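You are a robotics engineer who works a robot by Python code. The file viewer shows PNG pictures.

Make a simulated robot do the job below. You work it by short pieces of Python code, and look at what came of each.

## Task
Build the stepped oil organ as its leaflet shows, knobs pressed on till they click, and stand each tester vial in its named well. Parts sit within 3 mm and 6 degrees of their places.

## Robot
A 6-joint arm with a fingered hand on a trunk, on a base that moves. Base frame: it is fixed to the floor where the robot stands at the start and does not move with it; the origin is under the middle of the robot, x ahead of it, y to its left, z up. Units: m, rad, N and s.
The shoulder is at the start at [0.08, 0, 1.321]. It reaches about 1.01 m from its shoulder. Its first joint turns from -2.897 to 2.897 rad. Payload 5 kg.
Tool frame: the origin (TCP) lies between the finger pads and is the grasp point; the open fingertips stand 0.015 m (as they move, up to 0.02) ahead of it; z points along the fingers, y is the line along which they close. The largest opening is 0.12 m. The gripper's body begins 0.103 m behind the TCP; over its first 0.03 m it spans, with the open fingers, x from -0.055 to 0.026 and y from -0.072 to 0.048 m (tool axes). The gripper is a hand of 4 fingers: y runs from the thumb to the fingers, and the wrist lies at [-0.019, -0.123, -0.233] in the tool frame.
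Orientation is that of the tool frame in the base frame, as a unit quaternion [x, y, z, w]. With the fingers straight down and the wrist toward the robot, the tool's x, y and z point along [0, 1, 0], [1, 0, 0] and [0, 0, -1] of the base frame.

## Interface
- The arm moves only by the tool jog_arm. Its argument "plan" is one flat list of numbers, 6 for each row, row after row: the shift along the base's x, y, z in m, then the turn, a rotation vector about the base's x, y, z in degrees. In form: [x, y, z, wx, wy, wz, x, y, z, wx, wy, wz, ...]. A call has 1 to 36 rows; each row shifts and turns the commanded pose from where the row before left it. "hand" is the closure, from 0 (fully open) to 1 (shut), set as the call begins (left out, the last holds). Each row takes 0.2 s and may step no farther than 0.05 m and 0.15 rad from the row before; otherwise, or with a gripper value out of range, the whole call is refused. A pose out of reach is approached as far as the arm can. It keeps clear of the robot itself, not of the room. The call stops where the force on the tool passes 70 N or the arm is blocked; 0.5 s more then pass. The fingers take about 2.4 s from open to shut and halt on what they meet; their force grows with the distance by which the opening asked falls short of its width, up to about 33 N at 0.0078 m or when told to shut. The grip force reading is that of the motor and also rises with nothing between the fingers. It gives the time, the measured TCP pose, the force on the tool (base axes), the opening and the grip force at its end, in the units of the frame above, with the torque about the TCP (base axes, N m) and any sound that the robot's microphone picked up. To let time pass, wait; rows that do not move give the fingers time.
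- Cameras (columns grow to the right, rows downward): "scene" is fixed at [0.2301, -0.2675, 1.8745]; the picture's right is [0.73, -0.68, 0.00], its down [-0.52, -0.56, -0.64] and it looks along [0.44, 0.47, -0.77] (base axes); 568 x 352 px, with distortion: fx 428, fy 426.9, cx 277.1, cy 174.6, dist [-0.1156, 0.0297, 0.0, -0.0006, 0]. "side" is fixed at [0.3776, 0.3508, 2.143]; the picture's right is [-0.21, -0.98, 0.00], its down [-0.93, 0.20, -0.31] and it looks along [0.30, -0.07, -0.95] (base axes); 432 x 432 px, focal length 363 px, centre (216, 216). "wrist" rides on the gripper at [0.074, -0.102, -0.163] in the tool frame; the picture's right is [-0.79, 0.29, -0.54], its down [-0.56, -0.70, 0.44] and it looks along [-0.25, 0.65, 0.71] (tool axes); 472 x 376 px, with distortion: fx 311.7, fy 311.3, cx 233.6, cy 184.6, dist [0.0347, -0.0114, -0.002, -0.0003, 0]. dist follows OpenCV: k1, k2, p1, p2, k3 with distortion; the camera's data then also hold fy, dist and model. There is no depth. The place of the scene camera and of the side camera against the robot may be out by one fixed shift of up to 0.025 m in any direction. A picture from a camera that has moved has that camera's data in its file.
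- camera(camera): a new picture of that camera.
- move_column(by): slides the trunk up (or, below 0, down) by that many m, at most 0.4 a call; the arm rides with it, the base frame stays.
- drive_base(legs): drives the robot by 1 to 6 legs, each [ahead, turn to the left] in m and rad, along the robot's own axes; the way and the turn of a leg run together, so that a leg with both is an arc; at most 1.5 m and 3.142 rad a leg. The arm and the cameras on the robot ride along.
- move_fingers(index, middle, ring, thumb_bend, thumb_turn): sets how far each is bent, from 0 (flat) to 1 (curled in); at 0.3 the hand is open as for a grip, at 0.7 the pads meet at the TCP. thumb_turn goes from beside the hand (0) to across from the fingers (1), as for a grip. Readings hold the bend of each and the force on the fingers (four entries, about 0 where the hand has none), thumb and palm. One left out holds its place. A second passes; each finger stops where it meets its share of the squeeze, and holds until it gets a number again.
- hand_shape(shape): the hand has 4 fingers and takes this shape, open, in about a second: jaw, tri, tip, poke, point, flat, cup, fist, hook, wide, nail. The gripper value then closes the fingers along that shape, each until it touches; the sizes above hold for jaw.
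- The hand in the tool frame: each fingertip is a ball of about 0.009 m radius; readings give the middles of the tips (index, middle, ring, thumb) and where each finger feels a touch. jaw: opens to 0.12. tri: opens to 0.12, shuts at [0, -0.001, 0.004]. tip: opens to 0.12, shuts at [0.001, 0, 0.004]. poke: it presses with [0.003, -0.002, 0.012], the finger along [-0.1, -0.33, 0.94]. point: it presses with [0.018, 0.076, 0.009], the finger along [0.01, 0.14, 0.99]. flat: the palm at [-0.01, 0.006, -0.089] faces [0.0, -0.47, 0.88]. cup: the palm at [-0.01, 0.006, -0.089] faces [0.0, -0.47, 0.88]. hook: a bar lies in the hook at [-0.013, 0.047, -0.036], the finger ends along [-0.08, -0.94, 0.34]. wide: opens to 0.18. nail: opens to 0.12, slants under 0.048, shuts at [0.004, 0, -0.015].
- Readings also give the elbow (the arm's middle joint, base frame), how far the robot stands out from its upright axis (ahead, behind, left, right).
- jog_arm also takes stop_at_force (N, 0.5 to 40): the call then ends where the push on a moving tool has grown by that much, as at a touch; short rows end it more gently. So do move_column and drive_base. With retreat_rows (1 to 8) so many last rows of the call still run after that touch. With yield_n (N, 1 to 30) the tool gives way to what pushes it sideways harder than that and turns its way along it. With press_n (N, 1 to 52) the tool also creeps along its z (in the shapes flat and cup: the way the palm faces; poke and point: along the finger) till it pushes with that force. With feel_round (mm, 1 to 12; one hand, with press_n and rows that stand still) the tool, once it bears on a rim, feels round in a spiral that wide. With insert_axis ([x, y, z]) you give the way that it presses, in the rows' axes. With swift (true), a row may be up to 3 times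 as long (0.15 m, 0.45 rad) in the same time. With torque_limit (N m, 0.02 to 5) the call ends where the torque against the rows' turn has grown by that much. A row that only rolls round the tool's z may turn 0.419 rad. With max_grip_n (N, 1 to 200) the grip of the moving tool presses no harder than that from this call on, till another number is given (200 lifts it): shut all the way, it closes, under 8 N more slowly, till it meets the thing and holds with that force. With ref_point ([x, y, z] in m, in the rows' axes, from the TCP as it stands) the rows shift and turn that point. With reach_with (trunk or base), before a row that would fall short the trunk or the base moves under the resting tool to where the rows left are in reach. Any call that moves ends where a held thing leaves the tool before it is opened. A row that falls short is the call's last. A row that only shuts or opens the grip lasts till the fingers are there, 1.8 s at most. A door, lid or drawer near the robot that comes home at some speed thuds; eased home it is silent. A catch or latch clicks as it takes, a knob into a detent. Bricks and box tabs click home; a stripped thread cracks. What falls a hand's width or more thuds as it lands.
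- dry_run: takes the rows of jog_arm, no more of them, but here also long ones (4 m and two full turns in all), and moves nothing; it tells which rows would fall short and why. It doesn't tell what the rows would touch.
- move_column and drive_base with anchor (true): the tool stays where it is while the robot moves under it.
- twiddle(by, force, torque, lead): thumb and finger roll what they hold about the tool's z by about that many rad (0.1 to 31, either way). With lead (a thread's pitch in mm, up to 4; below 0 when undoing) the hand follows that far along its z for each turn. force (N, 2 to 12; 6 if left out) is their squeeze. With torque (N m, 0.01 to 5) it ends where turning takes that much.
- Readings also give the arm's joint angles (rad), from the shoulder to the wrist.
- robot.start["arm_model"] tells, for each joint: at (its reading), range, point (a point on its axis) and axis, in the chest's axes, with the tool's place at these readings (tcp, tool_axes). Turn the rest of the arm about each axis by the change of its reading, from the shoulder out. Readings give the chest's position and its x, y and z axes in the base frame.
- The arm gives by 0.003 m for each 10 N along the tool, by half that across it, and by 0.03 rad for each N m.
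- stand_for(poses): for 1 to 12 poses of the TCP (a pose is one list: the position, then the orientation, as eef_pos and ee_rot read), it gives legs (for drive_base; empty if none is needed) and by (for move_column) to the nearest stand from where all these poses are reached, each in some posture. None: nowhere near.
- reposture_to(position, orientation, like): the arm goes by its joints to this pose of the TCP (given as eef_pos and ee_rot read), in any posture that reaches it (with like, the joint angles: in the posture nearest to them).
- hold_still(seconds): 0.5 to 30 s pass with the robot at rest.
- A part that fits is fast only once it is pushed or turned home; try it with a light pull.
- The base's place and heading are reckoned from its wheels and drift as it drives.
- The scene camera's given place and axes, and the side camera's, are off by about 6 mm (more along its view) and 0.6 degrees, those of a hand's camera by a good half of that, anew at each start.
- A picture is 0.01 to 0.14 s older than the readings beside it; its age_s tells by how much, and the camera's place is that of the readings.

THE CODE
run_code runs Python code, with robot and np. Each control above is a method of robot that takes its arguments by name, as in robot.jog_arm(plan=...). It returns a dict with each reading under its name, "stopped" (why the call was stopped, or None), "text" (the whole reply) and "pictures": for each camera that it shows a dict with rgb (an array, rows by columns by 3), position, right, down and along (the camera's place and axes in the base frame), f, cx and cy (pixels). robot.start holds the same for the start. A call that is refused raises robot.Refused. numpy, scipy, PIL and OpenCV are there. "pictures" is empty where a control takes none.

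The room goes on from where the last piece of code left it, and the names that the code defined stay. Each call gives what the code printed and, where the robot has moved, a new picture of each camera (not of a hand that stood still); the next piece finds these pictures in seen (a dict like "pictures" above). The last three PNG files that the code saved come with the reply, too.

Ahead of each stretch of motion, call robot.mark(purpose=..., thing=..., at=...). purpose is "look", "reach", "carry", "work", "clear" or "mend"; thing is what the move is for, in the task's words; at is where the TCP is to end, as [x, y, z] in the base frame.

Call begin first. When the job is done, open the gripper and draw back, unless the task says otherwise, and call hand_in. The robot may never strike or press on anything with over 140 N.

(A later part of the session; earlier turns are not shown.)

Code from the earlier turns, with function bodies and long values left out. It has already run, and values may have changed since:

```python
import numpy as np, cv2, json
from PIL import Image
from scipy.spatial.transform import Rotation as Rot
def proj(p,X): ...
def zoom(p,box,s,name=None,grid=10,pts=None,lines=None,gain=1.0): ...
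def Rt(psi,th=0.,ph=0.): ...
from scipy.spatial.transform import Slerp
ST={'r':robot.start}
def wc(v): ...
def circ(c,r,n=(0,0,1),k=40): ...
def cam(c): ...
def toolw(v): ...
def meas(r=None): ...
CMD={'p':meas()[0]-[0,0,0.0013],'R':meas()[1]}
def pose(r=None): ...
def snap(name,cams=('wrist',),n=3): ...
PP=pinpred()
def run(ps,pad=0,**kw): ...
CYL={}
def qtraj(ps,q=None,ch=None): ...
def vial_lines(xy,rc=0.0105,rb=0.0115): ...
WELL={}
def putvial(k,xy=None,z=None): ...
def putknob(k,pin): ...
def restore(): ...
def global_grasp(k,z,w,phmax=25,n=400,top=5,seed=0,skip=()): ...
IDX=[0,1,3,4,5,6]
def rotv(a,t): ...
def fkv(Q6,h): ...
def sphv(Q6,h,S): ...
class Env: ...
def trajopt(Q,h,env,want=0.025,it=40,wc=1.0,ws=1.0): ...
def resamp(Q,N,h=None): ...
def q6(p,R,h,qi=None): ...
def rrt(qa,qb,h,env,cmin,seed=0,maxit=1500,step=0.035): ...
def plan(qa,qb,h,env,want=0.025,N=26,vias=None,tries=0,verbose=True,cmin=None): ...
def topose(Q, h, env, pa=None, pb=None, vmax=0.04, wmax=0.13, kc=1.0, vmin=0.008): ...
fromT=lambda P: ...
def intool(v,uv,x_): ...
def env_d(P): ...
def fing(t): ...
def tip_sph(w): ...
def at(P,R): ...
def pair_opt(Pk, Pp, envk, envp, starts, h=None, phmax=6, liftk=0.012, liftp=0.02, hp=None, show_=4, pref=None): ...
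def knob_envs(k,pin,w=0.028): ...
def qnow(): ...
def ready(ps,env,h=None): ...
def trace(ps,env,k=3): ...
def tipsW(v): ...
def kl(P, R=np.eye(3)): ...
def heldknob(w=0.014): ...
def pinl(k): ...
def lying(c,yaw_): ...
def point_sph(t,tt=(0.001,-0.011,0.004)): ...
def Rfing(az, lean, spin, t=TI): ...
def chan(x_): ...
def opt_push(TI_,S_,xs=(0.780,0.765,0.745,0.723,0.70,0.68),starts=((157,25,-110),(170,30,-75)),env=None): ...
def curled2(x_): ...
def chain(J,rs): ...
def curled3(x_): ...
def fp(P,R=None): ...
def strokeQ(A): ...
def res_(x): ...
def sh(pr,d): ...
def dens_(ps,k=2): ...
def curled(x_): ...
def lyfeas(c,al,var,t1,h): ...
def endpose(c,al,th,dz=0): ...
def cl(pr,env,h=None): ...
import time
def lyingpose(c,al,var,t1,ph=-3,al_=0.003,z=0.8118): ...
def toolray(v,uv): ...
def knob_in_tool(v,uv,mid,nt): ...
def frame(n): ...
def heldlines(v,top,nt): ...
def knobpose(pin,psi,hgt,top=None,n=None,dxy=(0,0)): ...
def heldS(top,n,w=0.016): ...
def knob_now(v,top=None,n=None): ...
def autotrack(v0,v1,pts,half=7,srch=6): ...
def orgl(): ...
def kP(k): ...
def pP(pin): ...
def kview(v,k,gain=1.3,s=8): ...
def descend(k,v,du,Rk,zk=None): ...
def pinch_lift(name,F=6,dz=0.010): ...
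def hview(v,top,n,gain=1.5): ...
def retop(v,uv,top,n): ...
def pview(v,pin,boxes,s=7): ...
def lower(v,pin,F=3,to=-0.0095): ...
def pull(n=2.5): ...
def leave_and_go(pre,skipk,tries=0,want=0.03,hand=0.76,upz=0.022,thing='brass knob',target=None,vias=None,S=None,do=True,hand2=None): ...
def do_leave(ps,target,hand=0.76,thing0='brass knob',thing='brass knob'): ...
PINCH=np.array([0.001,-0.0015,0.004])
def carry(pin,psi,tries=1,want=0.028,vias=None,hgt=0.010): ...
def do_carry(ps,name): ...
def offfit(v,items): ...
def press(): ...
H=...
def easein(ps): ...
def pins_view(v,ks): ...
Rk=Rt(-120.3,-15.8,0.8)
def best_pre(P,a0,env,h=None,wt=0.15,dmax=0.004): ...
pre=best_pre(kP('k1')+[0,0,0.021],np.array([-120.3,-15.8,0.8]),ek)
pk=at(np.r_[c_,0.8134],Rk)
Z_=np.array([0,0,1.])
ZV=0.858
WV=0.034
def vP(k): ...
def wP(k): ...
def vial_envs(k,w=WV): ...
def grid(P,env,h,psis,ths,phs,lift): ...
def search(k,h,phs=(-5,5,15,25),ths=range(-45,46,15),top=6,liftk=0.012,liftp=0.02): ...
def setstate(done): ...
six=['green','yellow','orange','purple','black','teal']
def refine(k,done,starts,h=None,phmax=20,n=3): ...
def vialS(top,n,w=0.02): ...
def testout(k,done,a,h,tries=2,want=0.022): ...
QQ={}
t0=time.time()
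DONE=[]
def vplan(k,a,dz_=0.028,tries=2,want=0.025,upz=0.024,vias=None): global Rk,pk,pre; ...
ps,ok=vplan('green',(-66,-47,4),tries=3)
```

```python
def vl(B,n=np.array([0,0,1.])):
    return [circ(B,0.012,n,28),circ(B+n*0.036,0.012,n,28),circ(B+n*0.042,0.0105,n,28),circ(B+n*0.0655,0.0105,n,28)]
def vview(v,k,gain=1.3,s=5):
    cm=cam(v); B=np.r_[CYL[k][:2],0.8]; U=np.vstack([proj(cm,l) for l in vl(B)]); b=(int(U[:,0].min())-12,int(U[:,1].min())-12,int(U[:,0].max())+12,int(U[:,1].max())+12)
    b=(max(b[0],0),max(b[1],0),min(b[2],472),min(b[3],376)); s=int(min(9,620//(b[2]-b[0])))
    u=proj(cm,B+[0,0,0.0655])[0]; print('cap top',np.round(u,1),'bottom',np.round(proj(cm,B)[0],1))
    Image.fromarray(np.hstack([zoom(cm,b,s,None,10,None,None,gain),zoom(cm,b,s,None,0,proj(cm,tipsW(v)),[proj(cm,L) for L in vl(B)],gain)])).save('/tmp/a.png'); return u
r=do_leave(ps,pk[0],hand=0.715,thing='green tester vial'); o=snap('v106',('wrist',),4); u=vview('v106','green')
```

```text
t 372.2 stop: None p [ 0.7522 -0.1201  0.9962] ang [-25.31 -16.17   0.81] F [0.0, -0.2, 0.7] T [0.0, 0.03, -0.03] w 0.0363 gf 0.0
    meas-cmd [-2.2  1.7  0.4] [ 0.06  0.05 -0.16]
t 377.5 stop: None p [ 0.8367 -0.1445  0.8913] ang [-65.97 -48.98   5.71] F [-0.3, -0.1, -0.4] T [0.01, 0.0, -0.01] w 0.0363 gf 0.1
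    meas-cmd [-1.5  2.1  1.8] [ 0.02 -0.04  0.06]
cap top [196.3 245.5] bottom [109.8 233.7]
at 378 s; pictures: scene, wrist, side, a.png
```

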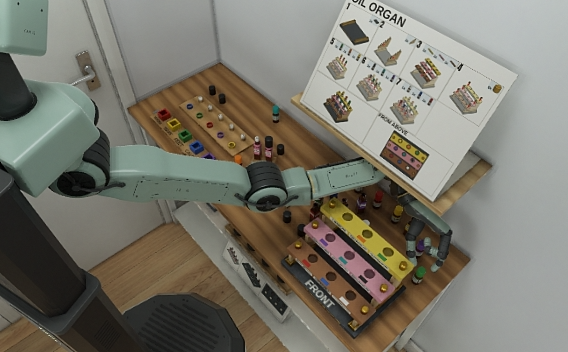

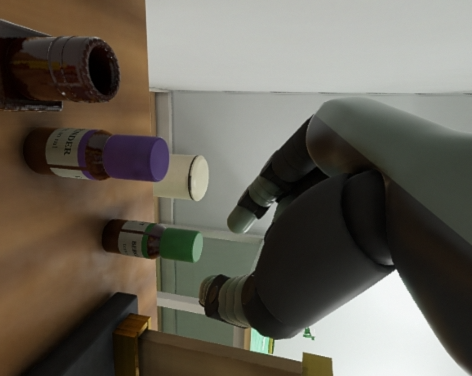

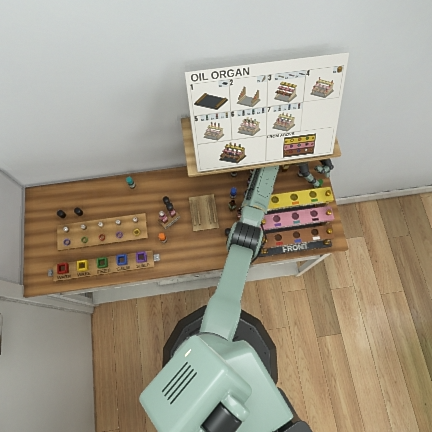

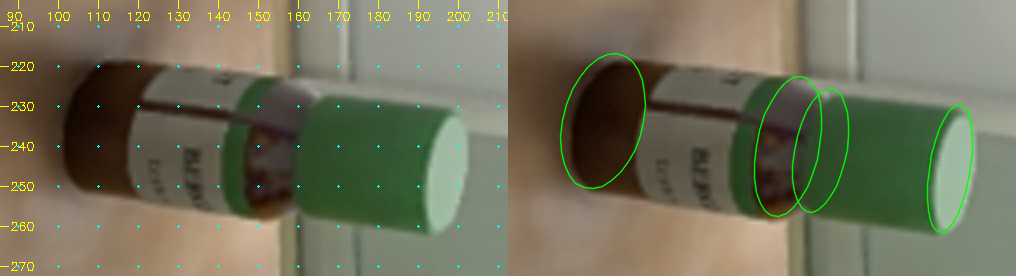

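```python
def vdescend(k,v,du,zv=None):
    cm=cam(v); X=np.r_[CYL[k][:2],0.8655]; u=proj(cm,X)[0]; J=np.stack([(proj(cm,X+e_*0.001)[0]-u) for e_ in np.eye(3)],1)
    s_=np.linalg.solve(J.T@J+np.diag([0.3,0.3,0.5]),J.T@np.array(du,float))/1000; print('shift',np.round(s_*1000,1))
    CYL[k][:2]=list(X[:2]+s_[:2]); CYL[k+'b'][:2]=CYL[k][:2]
    tg=at(np.r_[X[:2]+s_[:2],zv or ZV],Rk)[0]; p,R=pose(); d=tg-meas()[0]; sl=Slerp([0,1],Rot.from_matrix([R,Rk]))
    ps=[(p+np.r_[d[:2]*min(1,f*2.2),d[2]*f],sl(min(1,f*1.15)).as_matrix()) for f in (0.15,0.4,0.65,0.87,1.0)]
    r=run(ps,pad=1); print(r['fingertips'],r['finger forces']); return r
def vgrip(name,F=7,dz=0.010):
    global VT,VN
    r=run([pose()]*3,hand=1.0,max_grip_n=F); print(r['fingertips'],r['finger forces']); o=snap(name+'a',('wrist',),3)
    p,R=pose()
    if r['finger forces'][0]>1.5 and r['finger forces'][4]>1.5:
        r=run([(p+[0,0,z_*dz],R) for z_ in (0.2,0.6,1)],pad=1); print(r['fingertips'],r['finger forces'])
    o=snap(name,('wrist',),4); return r
def vheld(v,gain=1.4,extra=None,fn='a'):
    cm=cam(v); p,R=toolw(v); n=R@VN; B=p+R@VT-n*0.0655; L=vl(B,n); U=np.vstack([proj(cm,l) for l in L]); b=(max(int(U[:,0].min())-14,0),max(int(U[:,1].min())-14,0),int(U[:,0].max())+14,min(int(U[:,1].max())+14,376)); s=int(min(9,1000//(b[2]-b[0]),520//(b[3]-b[1])))
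    print('cap top',np.round(proj(cm,B+n*0.0655)[0],1),'bottom',np.round(proj(cm,B)[0],1))
    A=[zoom(cm,b,s,None,10,None,None,gain),zoom(cm,b,s,None,0,proj(cm,tipsW(v)),[proj(cm,l) for l in L+(extra or [])],gain)]
    Image.fromarray(np.vstack(A) if A[0].shape[1]>640 else np.hstack(A)).save('/tmp/%s.png'%fn)
r=vdescend('green','v106',[1.0,0.9])
if max(r['finger forces'])<1:
    r=vgrip('v107'); p0,R0=toolw('v107a'); VT=(np.r_[CYL['green'][:2],0.8655]-p0)@R0; VN=R0[2].copy(); print(VT,VN); vheld('v107')
```

```text
shift [-0.5 -0.1  0.6]
t 378.8 stop: None p [ 0.8376 -0.1469  0.8605] ang [-66.06 -47.05   4.26] F [0.1, -0.5, -0.2] T [0.01, -0.01, 0.0] w 0.0363 gf 0.0
    meas-cmd [-1.5  2.   0.8] [-0.19 -0.02  0.13]
[[-0.0005, 0.0264, 0.005], [-0.0123, -0.0038, -0.0556], [-0.0333, -0.0086, -0.0662], [-0.0004, -0.0269, 0.0041]] [0.0, 0.0, 0.0, 0.0, 0.0, 0.1]
t 380.9 stop: None p [ 0.8376 -0.1468  0.8605] ang [-66.02 -47.     4.25] F [-0.2, 0.6, 0.7] T [0.0, -0.04, -0.01] w 0.0182 gf 6.9
    mean force : [0.1, -0.09, 0.2]
    touch : [[0.0025, 0.0087, 0.0034], None, None, [0.0008, -0.0119, 0.0035]]
    meas-cmd [-1.6  2.1  0.8] [-0.15 -0.07  0.16]
[[0.0017, 0.015, 0.0052], [-0.0112, -0.0041, -0.067], [-0.0333, -0.007, -0.0742], [-0.0008, -0.0198, 0.0026]] [5.6, 0.0, 0.0, 0.1, 5.8, 0.1]
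t 382.0 stop: None p [ 0.8377 -0.1474  0.8708] ang [-65.84 -46.93   4.08] F [0.1, 0.4, -0.6] T [-0.02, 0.02, -0.01] w 0.0182 gf 7.4
    touch : [[0.0017, 0.0081, 0.0037], None, None, [0.0, -0.0124, 0.0033]]
    meas-cmd [-1.4  1.4  1.1] [-0.03 -0.08  0.22]
[[0.0017, 0.015, 0.0052], [-0.0102, -0.0022, -0.0693], [-0.0335, -0.0053, -0.0784], [-0.0008, -0.0198, 0.0026]] [5.7, 0.1, 0.1, 0.0, 5.7, 0.1]
[-0.0052 -0.001  -0.0018] [-0.7314  0.0505 -0.6801]
cap top [240.4 255.2] bottom [149.3 242.9]
at 382 s; pictures: scene, wrist, side, a.png
```

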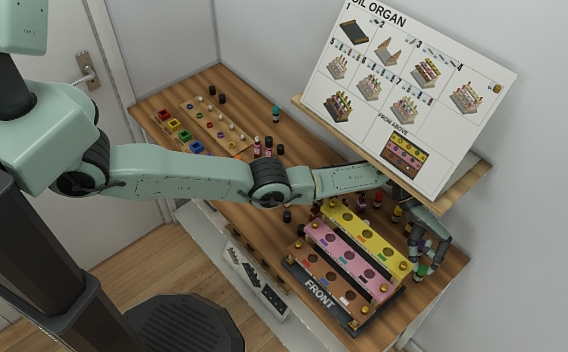

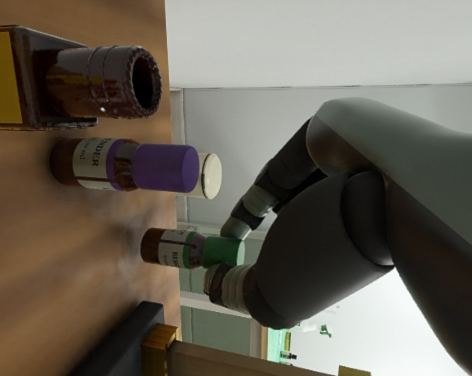

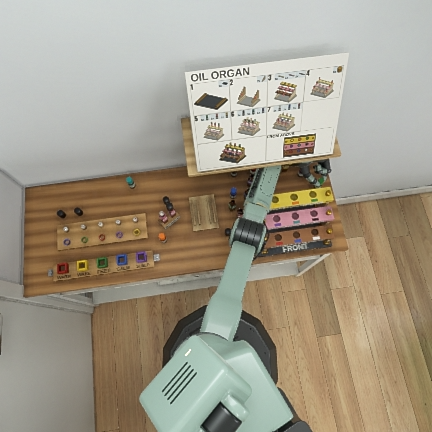

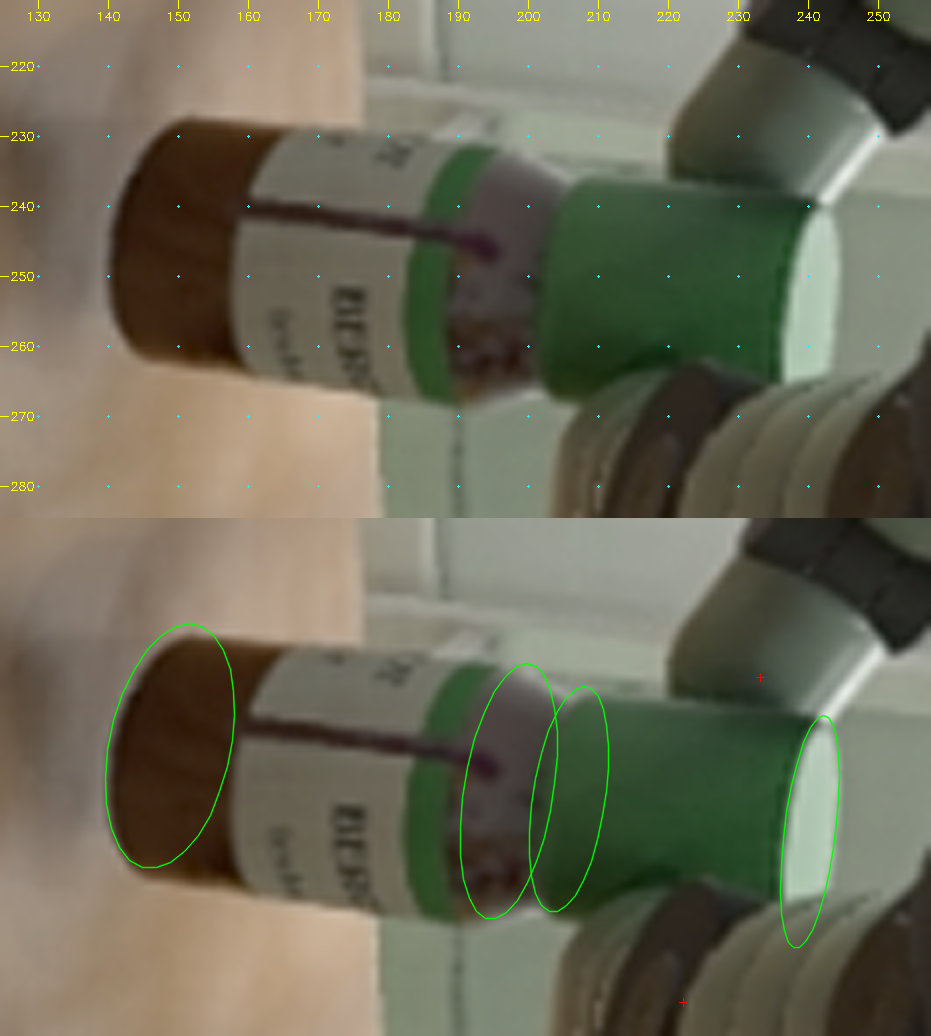

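```python
def vadj(v,dtop,dbot):
    # shift the held vial's ends across the line of sight by so many pixels
    global VT,VN
    cm=cam(v); p,R=toolw(v); out=[]
    for X,d in ((VT,dtop),(VT-VN*0.0655,dbot)):
        Xw=p+R@X; o_,r_=toolray(v,proj(cm,Xw)[0]+d); out.append(o_+r_*((X-o_)@r_))
    VN=(out[0]-out[1])/np.linalg.norm(out[0]-out[1]); VT=out[1]+VN*0.0655; print('VT',np.round(VT,4),'VN',np.round(VN,3))
def vialpose(k,psi,hgt):
    th=np.degrees(np.arcsin(VN[0])); ph=np.degrees(np.arctan2(VN[1],-VN[2])); R=Rt(psi,th,ph)
    return WELL[k]+[0,0,hgt]-R@(VT-0.0655*VN),R
def vcarry(k,psi,tries=2,want=0.025,vias=None,hgt=0.010):
    e_=Env(vialS(VT,VN),skip=(k,k+'b')); pre=vialpose(k,psi,hgt); pre2=(pre[0]+[0,0,0.008],pre[1])
    eo=Env(tip_sph(WV),skip=(k,k+'b')); print('place',[round(cl(vialpose(k,psi,h_),eo),1) for h_ in (-0.012,0,0.018)])
    Q=plan(qnow(),q6(*pre2,H),H,e_,want=want,tries=tries,vias=vias)
    ps=topose(Q,H,e_,pose(),pre2)+[(pre[0]+[0,0,0.003],pre[1]),pre]; ok=ready(ps,e_); trace(ps,e_,3)
    print('max tilt',round(float(np.degrees(np.arccos(min((x[1]@VN)[2] for x in ps)))),1))
    ST['tg']=vialpose(k,psi,-0.012)[0]; ST['Q']=Q
    return ps,ok and e_.D(resamp(Q,100)[8:-8],H)[0].min()>0.010
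vadj('v107',[0.1,1.0],[0.5,1.7])
CMD['p'],CMD['R']=meas()
ps,ok=vcarry('green',16,tries=3); print(ok)
```

```text
VT [-0.0058 -0.0015 -0.0019] VN [-0.726  0.055 -0.685]
place [np.float64(30.8), np.float64(26.8), np.float64(22.6)]
   init 2 cost 0.3953 min 4.8
   init 43 cost 0.3823 min 4.8
   init 89 cost 0.3823 min 4.8
   init 88 cost 0.3877 min 4.8
   [(4.8, 'table', 0, 40), (12.0, 'yelsh', 99, 40), (22.1, 'leaflet', 33, 61), (22.2, 'k6', 8, 48), (22.2, 'k1', 95, 40)]
rows 31 ik 0.0000 dry True [(3.4, 'yelsh', 123, 40), (4.8, 'table', 0, 40), (21.3, 'k6', 11, 48), (21.6, 'k1', 116, 40)]
   0 [ 0.837 -0.15   0.873] [-66.13 -47.14   4.56] 6
   3 [ 0.831 -0.169  0.888] [-68.14 -48.45   7.91] 21
   6 [ 0.819 -0.203  0.907] [-71.64 -49.8   14.34] 22
   9 [ 0.793 -0.259  0.927] [-75.67 -48.17  26.17] 24
   12 [ 0.771 -0.273  0.947] [-74.03 -43.67  31.88] 23
   15 [ 0.754 -0.256  0.979] [-66.02 -39.14  27.75] 33
   18 [ 0.734 -0.21   1.026] [-48.2  -35.67  21.54] 31
   21 [ 0.732 -0.159  1.056] [-29.71 -37.01  18.72] 28
   24 [ 0.744 -0.105  1.064] [ -8.24 -41.68  14.29] 23
   27 [ 0.759 -0.071  1.039] [ 12.85 -46.07   6.03] 16
   30 [ 0.761 -0.067  1.026] [ 16.   -46.59   4.59] 3
max tilt 19.4
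True
at 382 s; pictures: scene, wrist, side
```

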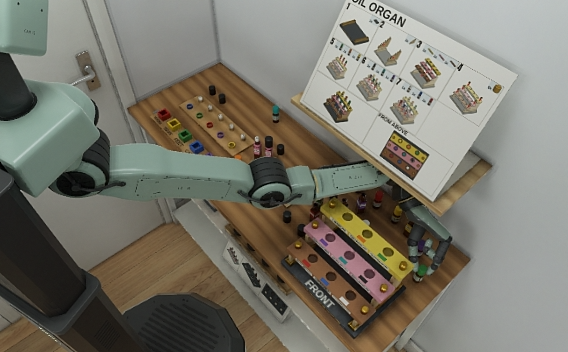

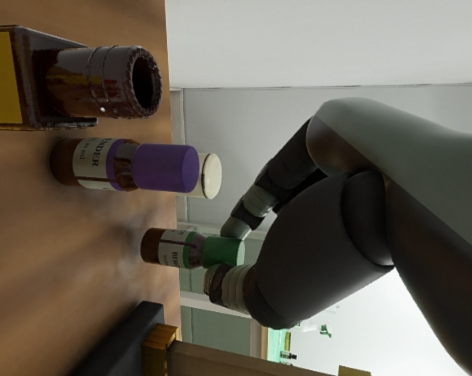

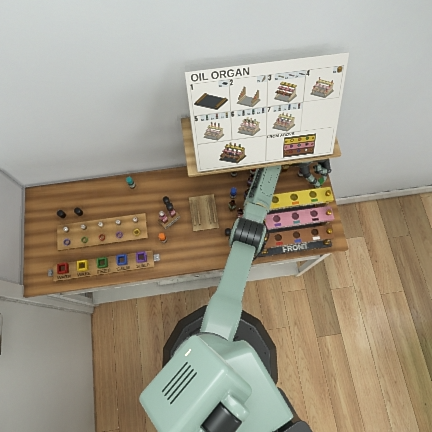

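```python
def welll(k): return [circ(WELL[k],0.0143,Z_,32)]
def do_vcarry(ps,k,name):
    robot.mark(purpose='carry',thing=k+' tester vial',at=[float(x) for x in ST['tg']])
    r=run(ps,pad=1); print(r['fingertips'],r['finger forces'])
    o=snap(name,('wrist',),4); vheld(name,extra=welll(k)); wview(name,k)
def wview(v,k,box=None,s=None):
    cm=wc(v); L=[l for kk in WELL for l in welll(kk) if kk not in DONE]
    for kk in PP: L+=kl(PP[kk]+[0,0,-0.0095])[2:]
    for kk in DONE: L.append(circ(WELL[kk]+[0,0,0.0535],0.0105,Z_,28))
    L=[l for l in L if (((np.array(l)-cm['position'])@np.array(cm['along']))>0.03).all() and np.abs(proj(cm,l)-[236,188]).max()<300]
    u=proj(cm,WELL[k])[0]; print('well px',np.round(u,1))
    b=box or (int(max(u[0]-130,0)),int(max(u[1]-130,0)),int(u[0]+90),int(min(u[1]+120,376)))
    Image.fromarray(zoom(cm,b,s or 4,None,10,None,[proj(cm,l) for l in L],1.2)).save('/tmp/b.png')
do_vcarry(ps,'green','v108')
```

```text
t 388.7 stop: None p [ 0.7615 -0.0675  1.0245] ang [ 15.7  -46.38   4.71] F [0.4, -0.4, -0.7] T [-0.01, -0.01, -0.05] w 0.0184 gf 6.9
    touch : [[0.0019, 0.0089, 0.004], None, None, [0.0003, -0.0116, 0.0036]]
    meas-cmd [ 0.8 -0.8 -1.4] [ 0.23 -0.02 -0.21]
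[[0.0017, 0.015, 0.0052], [-0.0102, -0.0022, -0.0693], [-0.0335, -0.0053, -0.0784], [0.0015, -0.0208, 0.0032]] [5.7, 0.0, 0.0, 0.0, 5.7, 0.0]
cap top [241.  256.2] bottom [149.8 244.6]
well px [138.  243.4]
at 389 s; pictures: scene, wrist, side, a.png, b.png
```

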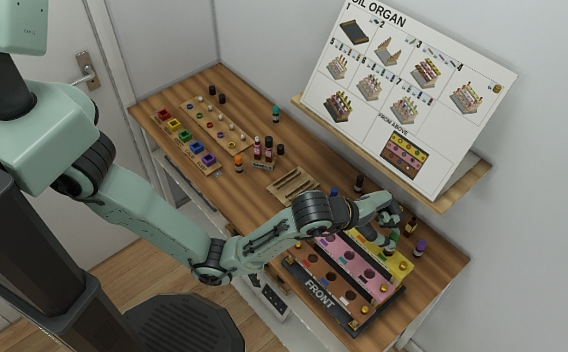

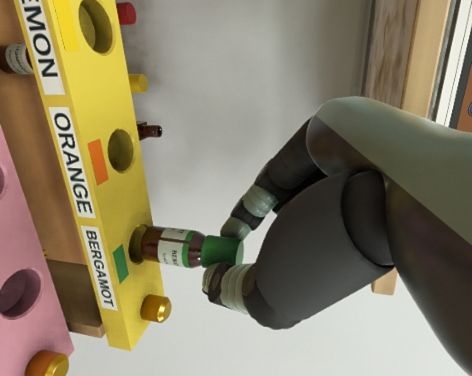

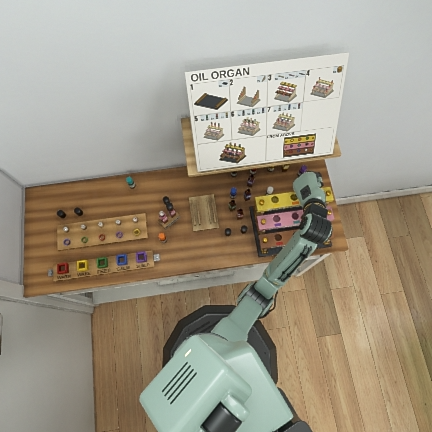

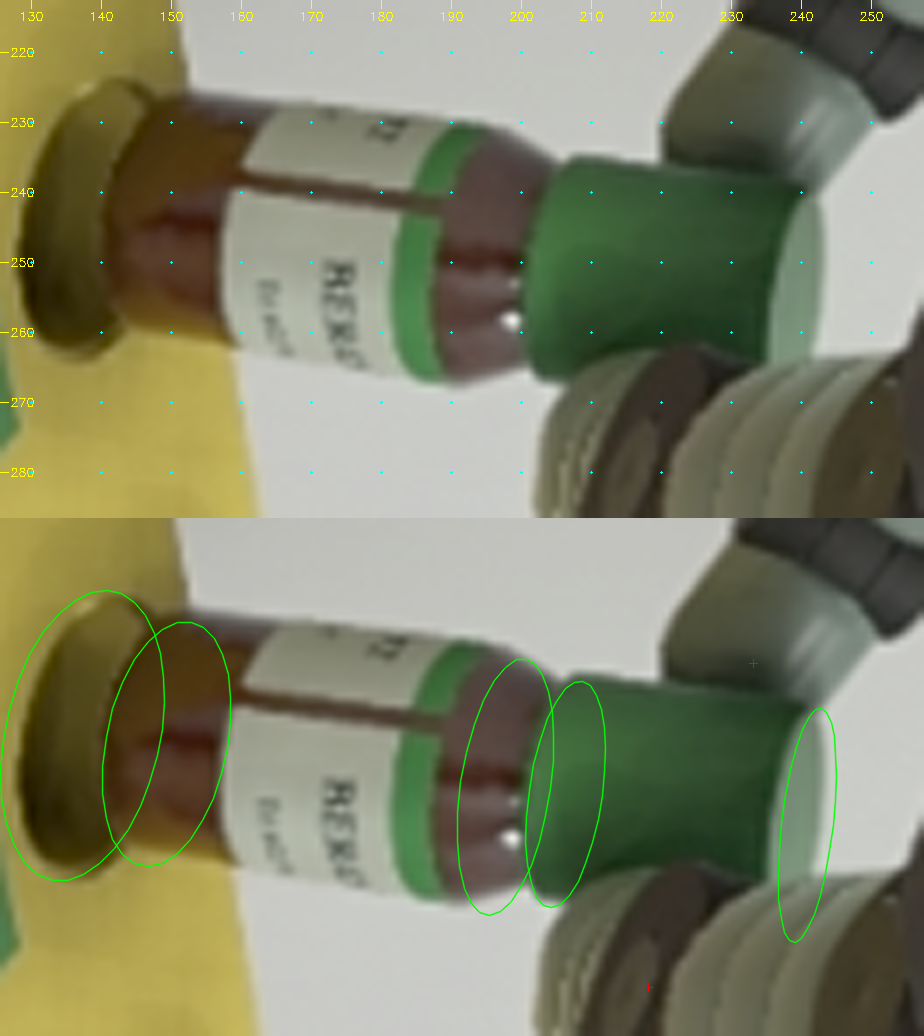

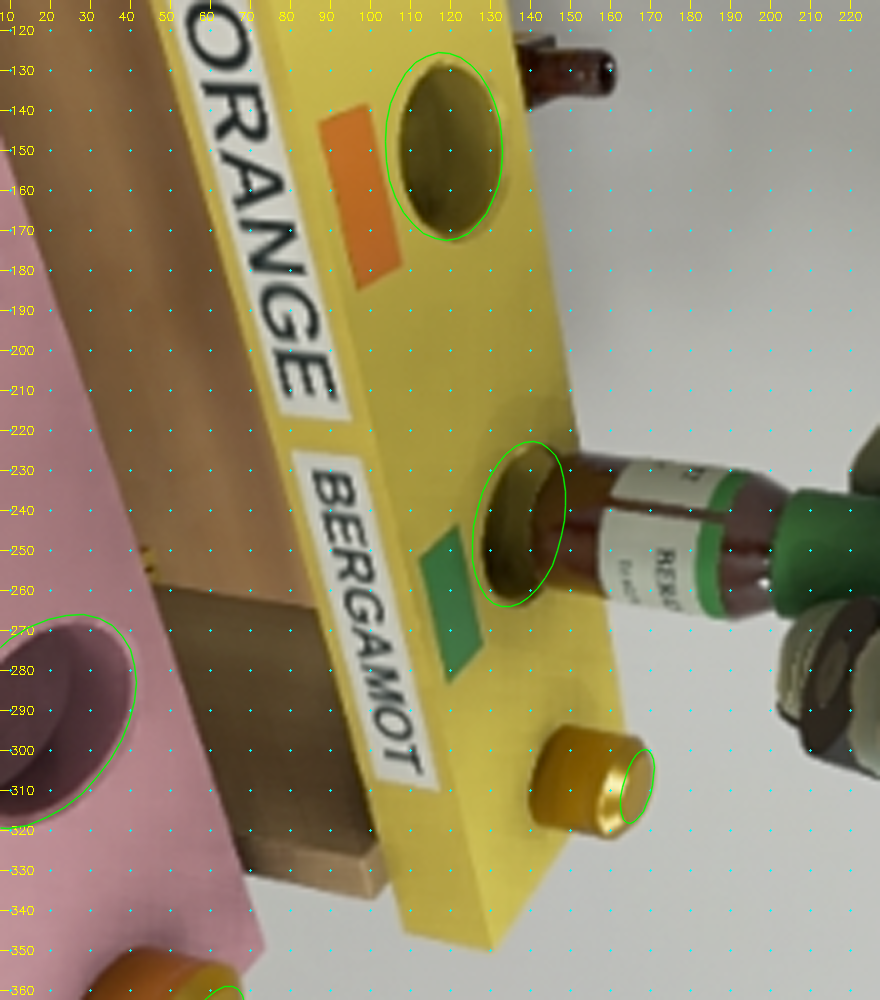

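```python
def vnow(v):
    p,R=toolw(v); n=R@VN; return p+R@VT-n*0.0655,n
def vlower(v,k,F=2,extra=(0,0)):
    B,n=vnow(v); e=B-WELL[k]; print('offset',np.round(e*1000,1),'tilt',np.round(np.degrees(n[:2]),1))
    p,R=pose(); z0=meas()[0][2]-e[2]; ST['z0']=z0
    ax=np.cross(n,Z_); Rc_=Rot.from_rotvec(ax).as_matrix() if np.linalg.norm(ax)>0.012 else np.eye(3)
    bt=R@(VT-0.0655*VN); R2=Rc_@R; p=p+bt-Rc_@bt-np.r_[e[:2]-np.array(extra),0]
    hs=[e[2]*0.6,0.002,-0.001,-0.004,-0.007,-0.010,-0.012,-0.0135,-0.015]
    r=run([(p+[0,0,h_-e[2]],R2) for h_ in hs],stop_at_force=F); hg=meas()[0][2]-z0; print(r['fingertips'],r['finger forces'],'hgt %.1f'%(hg*1000)); return r,hg
offfit('v108',[(WELL['green'],[1.3,0.1]),(WELL['orange'],[1.5,0.4]),(PP['R3']+[0,0,0.0075],[-0.3,0.0]),(WELL['black'],[1.0,-0.5])])
vadj('v108',[-1.2,-1.0],[0,-1.3])
r,hg=vlower('v108','green')
o=snap('v109',('wrist',),4); vheld('v109',extra=welll('green'))
```

```text
v108 off [-0.5  0.4 -0.3 -1.7  1.1  1.4] res [-0.6 -0.  -0.3 -0.1  0.8 -0.   0.2  0.1]
VT [-0.0054 -0.0011 -0.0021] VN [-0.728  0.05  -0.684]
offset [0.8 0.6 8.3] tilt [-0.2 -0.3]
t 391.1 stop: stopped in row 9: the force on the tool changed by as much as was asked; the commanded pose now lies on the row's line, as far along as the tool got p [ 0.76   -0.0658  1.0048] ang [ 15.75 -46.51   4.67] F [0.1, -0.9, 1.2] T [0.0, -0.03, 0.03] w 0.018 gf 7.2
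    touch : [[0.002, 0.009, 0.0048], None, None, [0.0001, -0.0123, 0.0027]]
    meas-cmd [0. 0. 0.] [0. 0. 0.]
[[0.0025, 0.0161, 0.0059], [-0.0102, -0.0022, -0.0693], [-0.0335, -0.0053, -0.0784], [-0.0006, -0.019, 0.0032]] [6.1, 0.0, 0.0, 0.1, 6.0, 0.1] hgt -11.4
cap top [240.8 255.4] bottom [149.8 243.3]
at 391 s; pictures: scene, wrist, side, a.png
```

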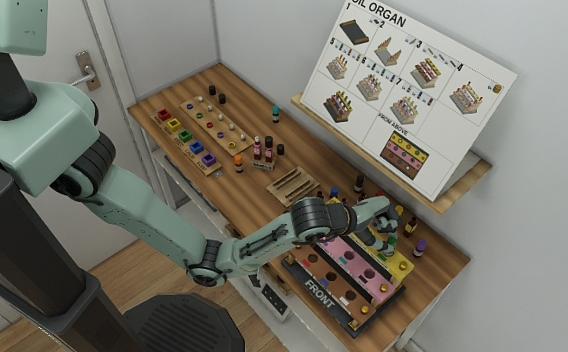

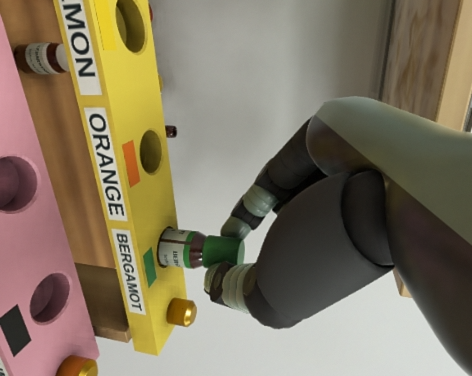

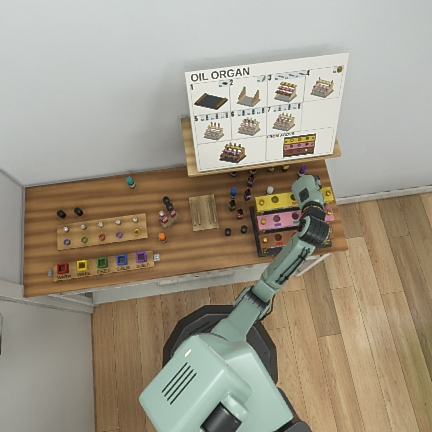

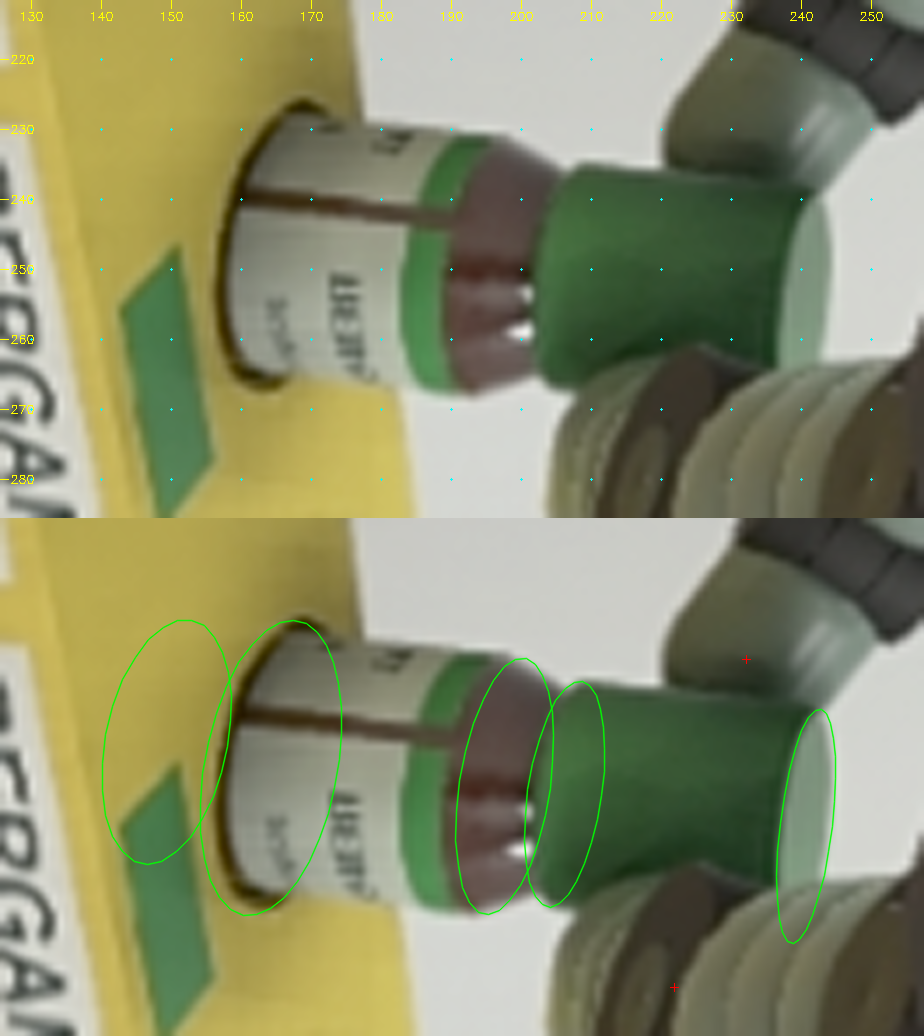

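```python
DONE=['green']
o_=refine('yellow',DONE,[(9,-47,4,26),(-16,-20,10,1),(-42,-8,12,-26),(-15,-30,12,20)],h=H,phmax=12,n=4); setstate(DONE)
```

```text
yellow ['green'] 1.2701
   (np.float64(18.7), [7.6, -49.2, 3.6, 25.5], 1.27, np.float64(15.0), np.float64(32.7), [(15.0, 'wall', 1, 4), (15.0, 'k6', 0, 47)], [(32.7, 'leaflet', 1, 21), (34.0, 'yelsh', 0, 6)])
   (np.float64(15.8), [-6.3, -29.8, 12.0, 22.9], 1.27, np.float64(13.2), np.float64(26.2), [(13.2, 'k6', 0, 46), (13.2, 'wall', 1, 4)], [(26.2, 'leaflet', 1, 21), (30.6, 'yelsh', 0, 6)])
   (np.float64(15.7), [-6.3, -29.8, 12.0, 0.5], 1.27, np.float64(13.2), np.float64(23.0), [(13.2, 'k6', 0, 47), (13.2, 'wall', 1, 4)], [(23.0, 'leaflet', 1, 22), (30.6, 'yelsh', 0, 6)])
   (np.float64(12.5), [-22.4, 0.4, 12.0, -47.1], 1.27, np.float64(10.2), np.float64(22.4), [(10.2, 'sqYn', 0, 18), (10.2, 'leaflet', 1, 48)], [(22.4, 'leaflet', 1, 30), (23.1, 'k6', 0, 6)])
at 391 s; pictures: none, as the robot has not moved
```

```python
ps,ok=vplan('yellow',(7.6,-49.2,3.6),tries=3,upz=0.026); print(ok, np.round(q6(*pk,H),2)); print(Env(tip_sph(WV),skip=('yellow','yellowb')).rep(q6(*pk,H)[None],H,8))
```

```text
[np.float64(15.0), np.float64(15.0), np.float64(15.0), np.float64(15.0)] to vial 12.3
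   init 2 cost 0.2021 min 9.9
   init 56 cost 0.2289 min 9.9
   init 35 cost 0.2021 min 9.9
   init 53 cost 0.2269 min 9.9
   [(9.9, 'green', 0, 6), (12.3, 'yellow', 99, 6), (15.0, 'wall', 99, 4), (22.9, 'yelsh', 93, 37), (23.3, 'leaflet', 29, 22)]
rows 21 ik 0.0000 dry True [(2.4, 'green', 0, 6), (9.3, 'greenb', 0, 6), (12.0, 'yellow', 83, 6), (15.4, 'wall', 83, 4)]
   0 [ 0.76  -0.066  1.005] [ 15.75 -46.51   4.67] 3
   3 [ 0.76  -0.066  1.026] [ 15.75 -46.51   4.67] 6
   6 [ 0.752 -0.053  1.052] [ 21.63 -52.29  -1.08] 27
   9 [ 0.771 -0.012  1.015] [ 38.7  -55.66 -16.58] 24
   12 [0.83  0.004 0.981] [ 33.1  -56.06 -13.17] 23
   15 [0.892 0.016 0.946] [ 16.58 -53.15  -2.  ] 26
   18 [0.941 0.018 0.905] [  7.88 -49.85   3.46] 23
   20 [0.953 0.016 0.889] [  7.6 -49.2   3.6] 12
True [ 0.79  0.47  1.51 -0.15 -0.94 -0.91]
[(15.0, 'wall', 0, 4), (15.1, 'k6', 0, 47), (16.5, 'sqPn', 0, 36), (18.5, 'sqGn', 0, 37), (18.6, 'sqRn', 0, 37), (21.1, 'yelsh', 0, 47), (23.7, 'pinL3', 0, 47), (24.9, 'sqY', 0, 6)]
at 391 s; pictures: scene, wrist, side
```

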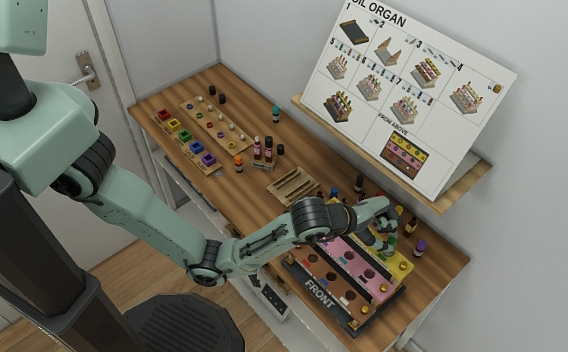

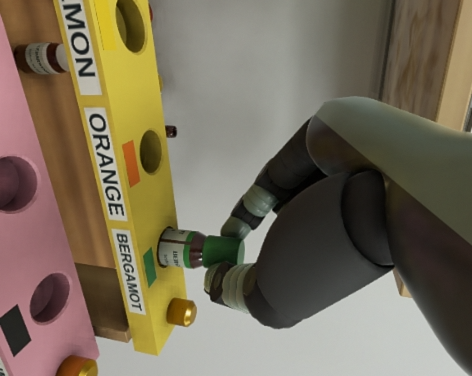

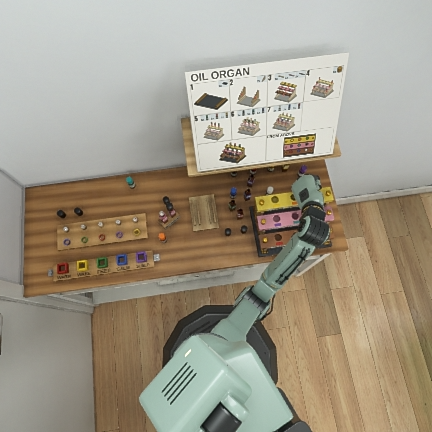

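```python
r=do_leave(ps,pk[0],hand=0.715,thing0='green tester vial',thing='yellow tester vial'); o=snap('v110',('wrist',),4); u=vview('v110','yellow')
```

```text
t 393.4 stop: None p [ 0.7602 -0.0666  1.0261] ang [ 15.71 -46.59   4.5 ] F [-0.7, -0.8, 1.3] T [0.05, 0.02, -0.02] w 0.0335 gf 0.0
    meas-cmd [ 0.2 -0.7  0.5] [-0.11  0.09 -0.16]
t 397.1 stop: None p [0.9529 0.0149 0.8899] ang [  7.27 -49.38   3.78] F [-0.3, 1.0, 0.1] T [0.02, 0.0, -0.01] w 0.0335 gf 0.0
    meas-cmd [ 0.2 -0.7  0.5] [-0.16 -0.14 -0.19]
cap top [197.1 248. ] bottom [110.6 233.9]
at 397 s; pictures: scene, wrist, side, a.png
```

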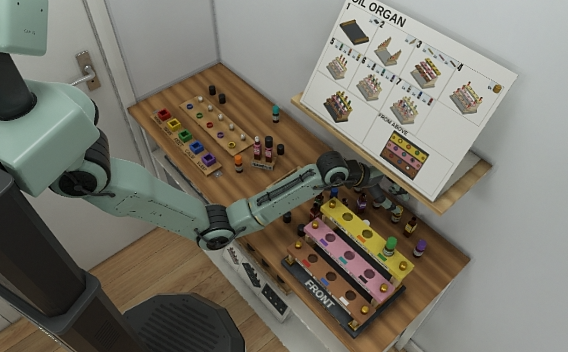

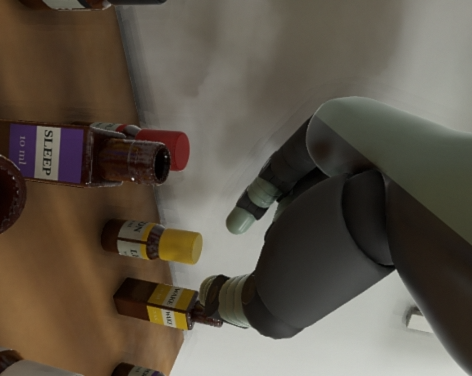

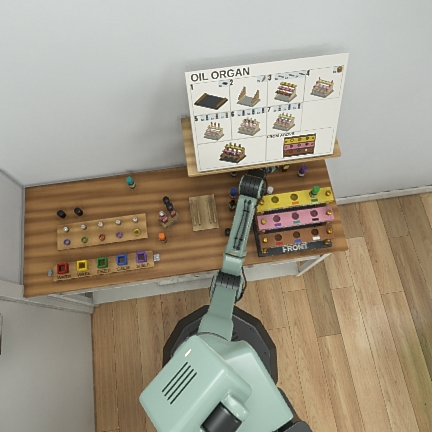

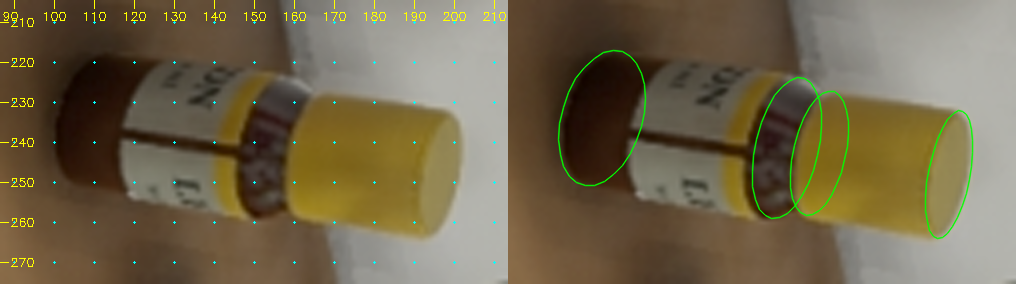

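```python
def vpick(k,v,du,name,F=7,zv=None):
    global VT,VN
    r=vdescend(k,v,du,zv)
    if max(r['finger forces'])<1 and not r['stopped']:
        r=vgrip(name,F); p0,R0=toolw(name+'a'); VT=(np.r_[CYL[k][:2],0.8655]-p0)@R0; VN=R0[2].copy(); print(VT,VN); vheld(name)
    return r
r=vpick('yellow','v110',[-0.3,0.2],'v111')
```

```text
shift [-0.2 -0.  -0.1]
t 398.3 stop: None p [0.953  0.0164 0.8614] ang [  7.25 -49.42   3.71] F [0.4, 0.1, 0.3] T [0.01, 0.03, 0.03] w 0.0335 gf 0.1
    meas-cmd [0.7 0.1 0.4] [-0.21 -0.1  -0.26]
[[0.0013, 0.0263, 0.0045], [-0.0115, -0.0039, -0.0552], [-0.0339, -0.0069, -0.0654], [0.0006, -0.0284, 0.0034]] [0.0, 0.1, 0.0, 0.0, 0.1, 0.0]
t 400.2 stop: None p [0.953  0.0164 0.8619] ang [  7.23 -49.41   3.77] F [1.0, 0.3, -0.2] T [-0.01, 0.01, -0.03] w 0.0159 gf 7.5
    mean force : [-0.19, -0.08, 0.1]
    touch : [[0.0022, 0.0082, 0.0042], None, None, [0.0005, -0.0134, 0.0038]]
    meas-cmd [0.7 0.1 0.9] [-0.2  -0.14 -0.24]
[[0.002, 0.0146, 0.0051], [-0.0105, -0.0046, -0.0654], [-0.0332, -0.007, -0.0745], [-0.0008, -0.0216, 0.0028]] [6.0, 0.0, 0.0, 0.1, 6.0, 0.0]
t 401.2 stop: None p [0.9527 0.0156 0.872 ] ang [  7.23 -49.43   3.91] F [0.7, 0.9, 0.8] T [0.0, -0.01, 0.02] w 0.0159 gf 6.9
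    touch : [[0.0017, 0.0084, 0.0048], None, None, [0.0003, -0.0126, 0.0035]]
    meas-cmd [ 0.4 -0.7  1. ] [-0.2  -0.23 -0.14]
[[0.002, 0.0146, 0.0051], [-0.0108, -0.003, -0.0693], [-0.0319, -0.0043, -0.0766], [-0.0008, -0.0216, 0.0028]] [5.9, 0.0, 0.1, 0.0, 5.8, 0.1]
[-0.0048 -0.0018 -0.    ] [-0.7594  0.0427 -0.6492]
cap top [238.  256.7] bottom [146.4 241.6]
at 401 s; pictures: scene, wrist, side, a.png
```

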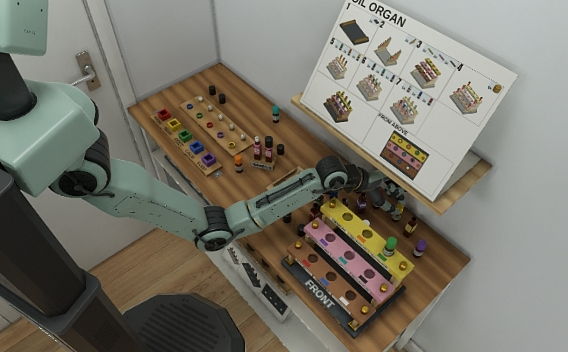

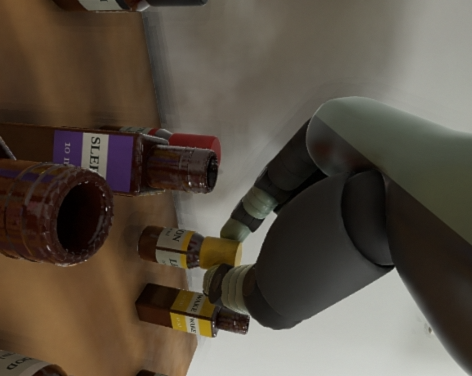

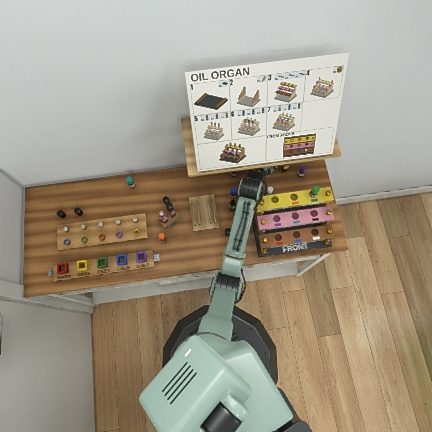

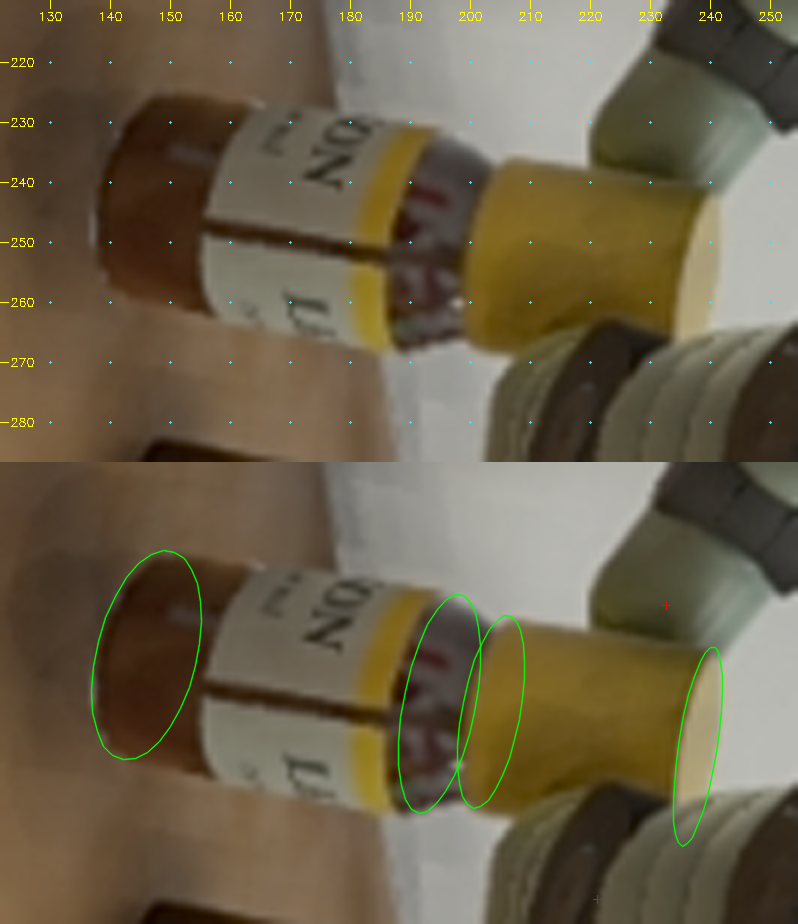

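```python
vadj('v111',[-0.1,0.6],[0.3,0.9])
ps,ok=vcarry('yellow',25,tries=3); print(ok)
```

```text
VT [-0.0052 -0.0021 -0.0001] VN [-0.757  0.044 -0.652]
place [np.float64(34.1), np.float64(35.3), np.float64(27.2)]
   init 2 cost 0.4704 min 3.4
   init 20 cost 0.4704 min 3.4
   init 23 cost 0.4704 min 3.4
   init 27 cost 0.4704 min 3.4
   [(3.4, 'table', 0, 40), (12.0, 'yelsh', 99, 40), (18.3, 'wall', 0, 4), (20.3, 'k6', 0, 52), (23.3, 'leaflet', 73, 22)]
rows 21 ik 0.0000 dry True [(3.4, 'table', 0, 40), (3.4, 'yelsh', 83, 40), (18.3, 'wall', 0, 4), (20.3, 'k6', 0, 52)]
   0 [0.951 0.017 0.875] [  7.76 -49.57   3.57] 7
   3 [0.944 0.019 0.902] [  9.35 -52.36   3.09] 24
   6 [0.911 0.027 0.955] [ 20.94 -59.65  -3.22] 25
   9 [0.859 0.036 0.994] [ 51.54 -66.3  -24.79] 25
   12 [0.805 0.048 1.031] [ 74.7  -67.23 -41.07] 23
   15 [0.771 0.062 1.051] [ 38.31 -60.08  -6.56] 24
   18 [0.768 0.07  1.035] [ 25.   -49.21   3.86] 11
   20 [0.768 0.07  1.027] [ 25.   -49.21   3.86] 3
max tilt 28.7
True
at 401 s; pictures: scene, wrist, side
```

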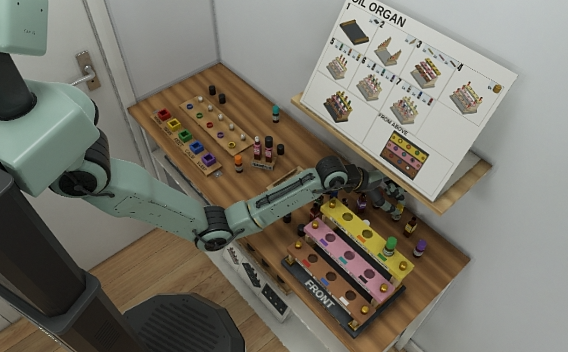

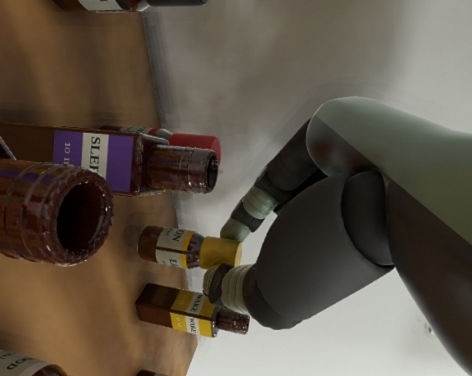

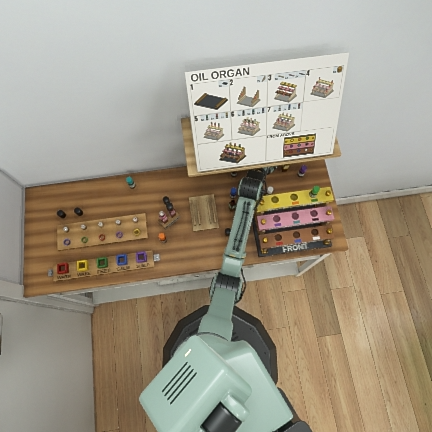

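```python
def hangcheck(ps,k):
    Q,_=qtraj(ps); out=[]
    for (p,R),q in zip(ps,Q):
        g=R[2].copy(); a=np.arctan2(g[0],-g[2])-np.arctan2(VN[0],-VN[2]); Ry=Rot.from_rotvec([0,-a,0]).as_matrix()
        n=Ry@VN; top=PINCH+Ry@(VT-PINCH); S=vialS(top,n)[-5:]
        e_=Env(np.r_[tip_sph(0.02),S],skip=(k,k+'b')); out.append((round(e_.D(q[IDX][None],H)[0].min()*1000),round(np.degrees(a))))
    print('hanging',out); return min(d for d,_ in out[3:-3])
if hangcheck(ps,'yellow')>10: do_vcarry(ps,'yellow','v112')
```

```text
hanging [(7, 0), (13, -1), (23, -2), (24, -3), (24, -5), (25, -8), (25, -10), (27, -13), (25, -16), (25, -19), (26, -21), (15, -23), (13, -23), (21, -20), (24, -16), (24, -11), (24, -6), (16, -2), (11, 0), (6, 0), (3, 0)]
t 406.1 stop: None p [0.7671 0.0694 1.0279] ang [ 25.1  -49.01   3.61] F [0.1, -0.4, 0.1] T [0.0, 0.02, -0.02] w 0.0159 gf 7.0
    touch : [[0.0016, 0.0075, 0.0047], None, None, [-0.0006, -0.013, 0.0046]]
    meas-cmd [-0.5 -0.7  0.4] [ 0.11  0.23 -0.09]
[[0.002, 0.0146, 0.0051], [-0.0108, -0.003, -0.0693], [-0.0319, -0.0043, -0.0766], [-0.0008, -0.0216, 0.0028]] [5.8, 0.0, 0.1, 0.0, 5.8, 0.0]
cap top [238.4 257.4] bottom [146.7 242.5]
well px [133.8 239. ]
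at 406 s; pictures: scene, wrist, side, a.png, b.png
```

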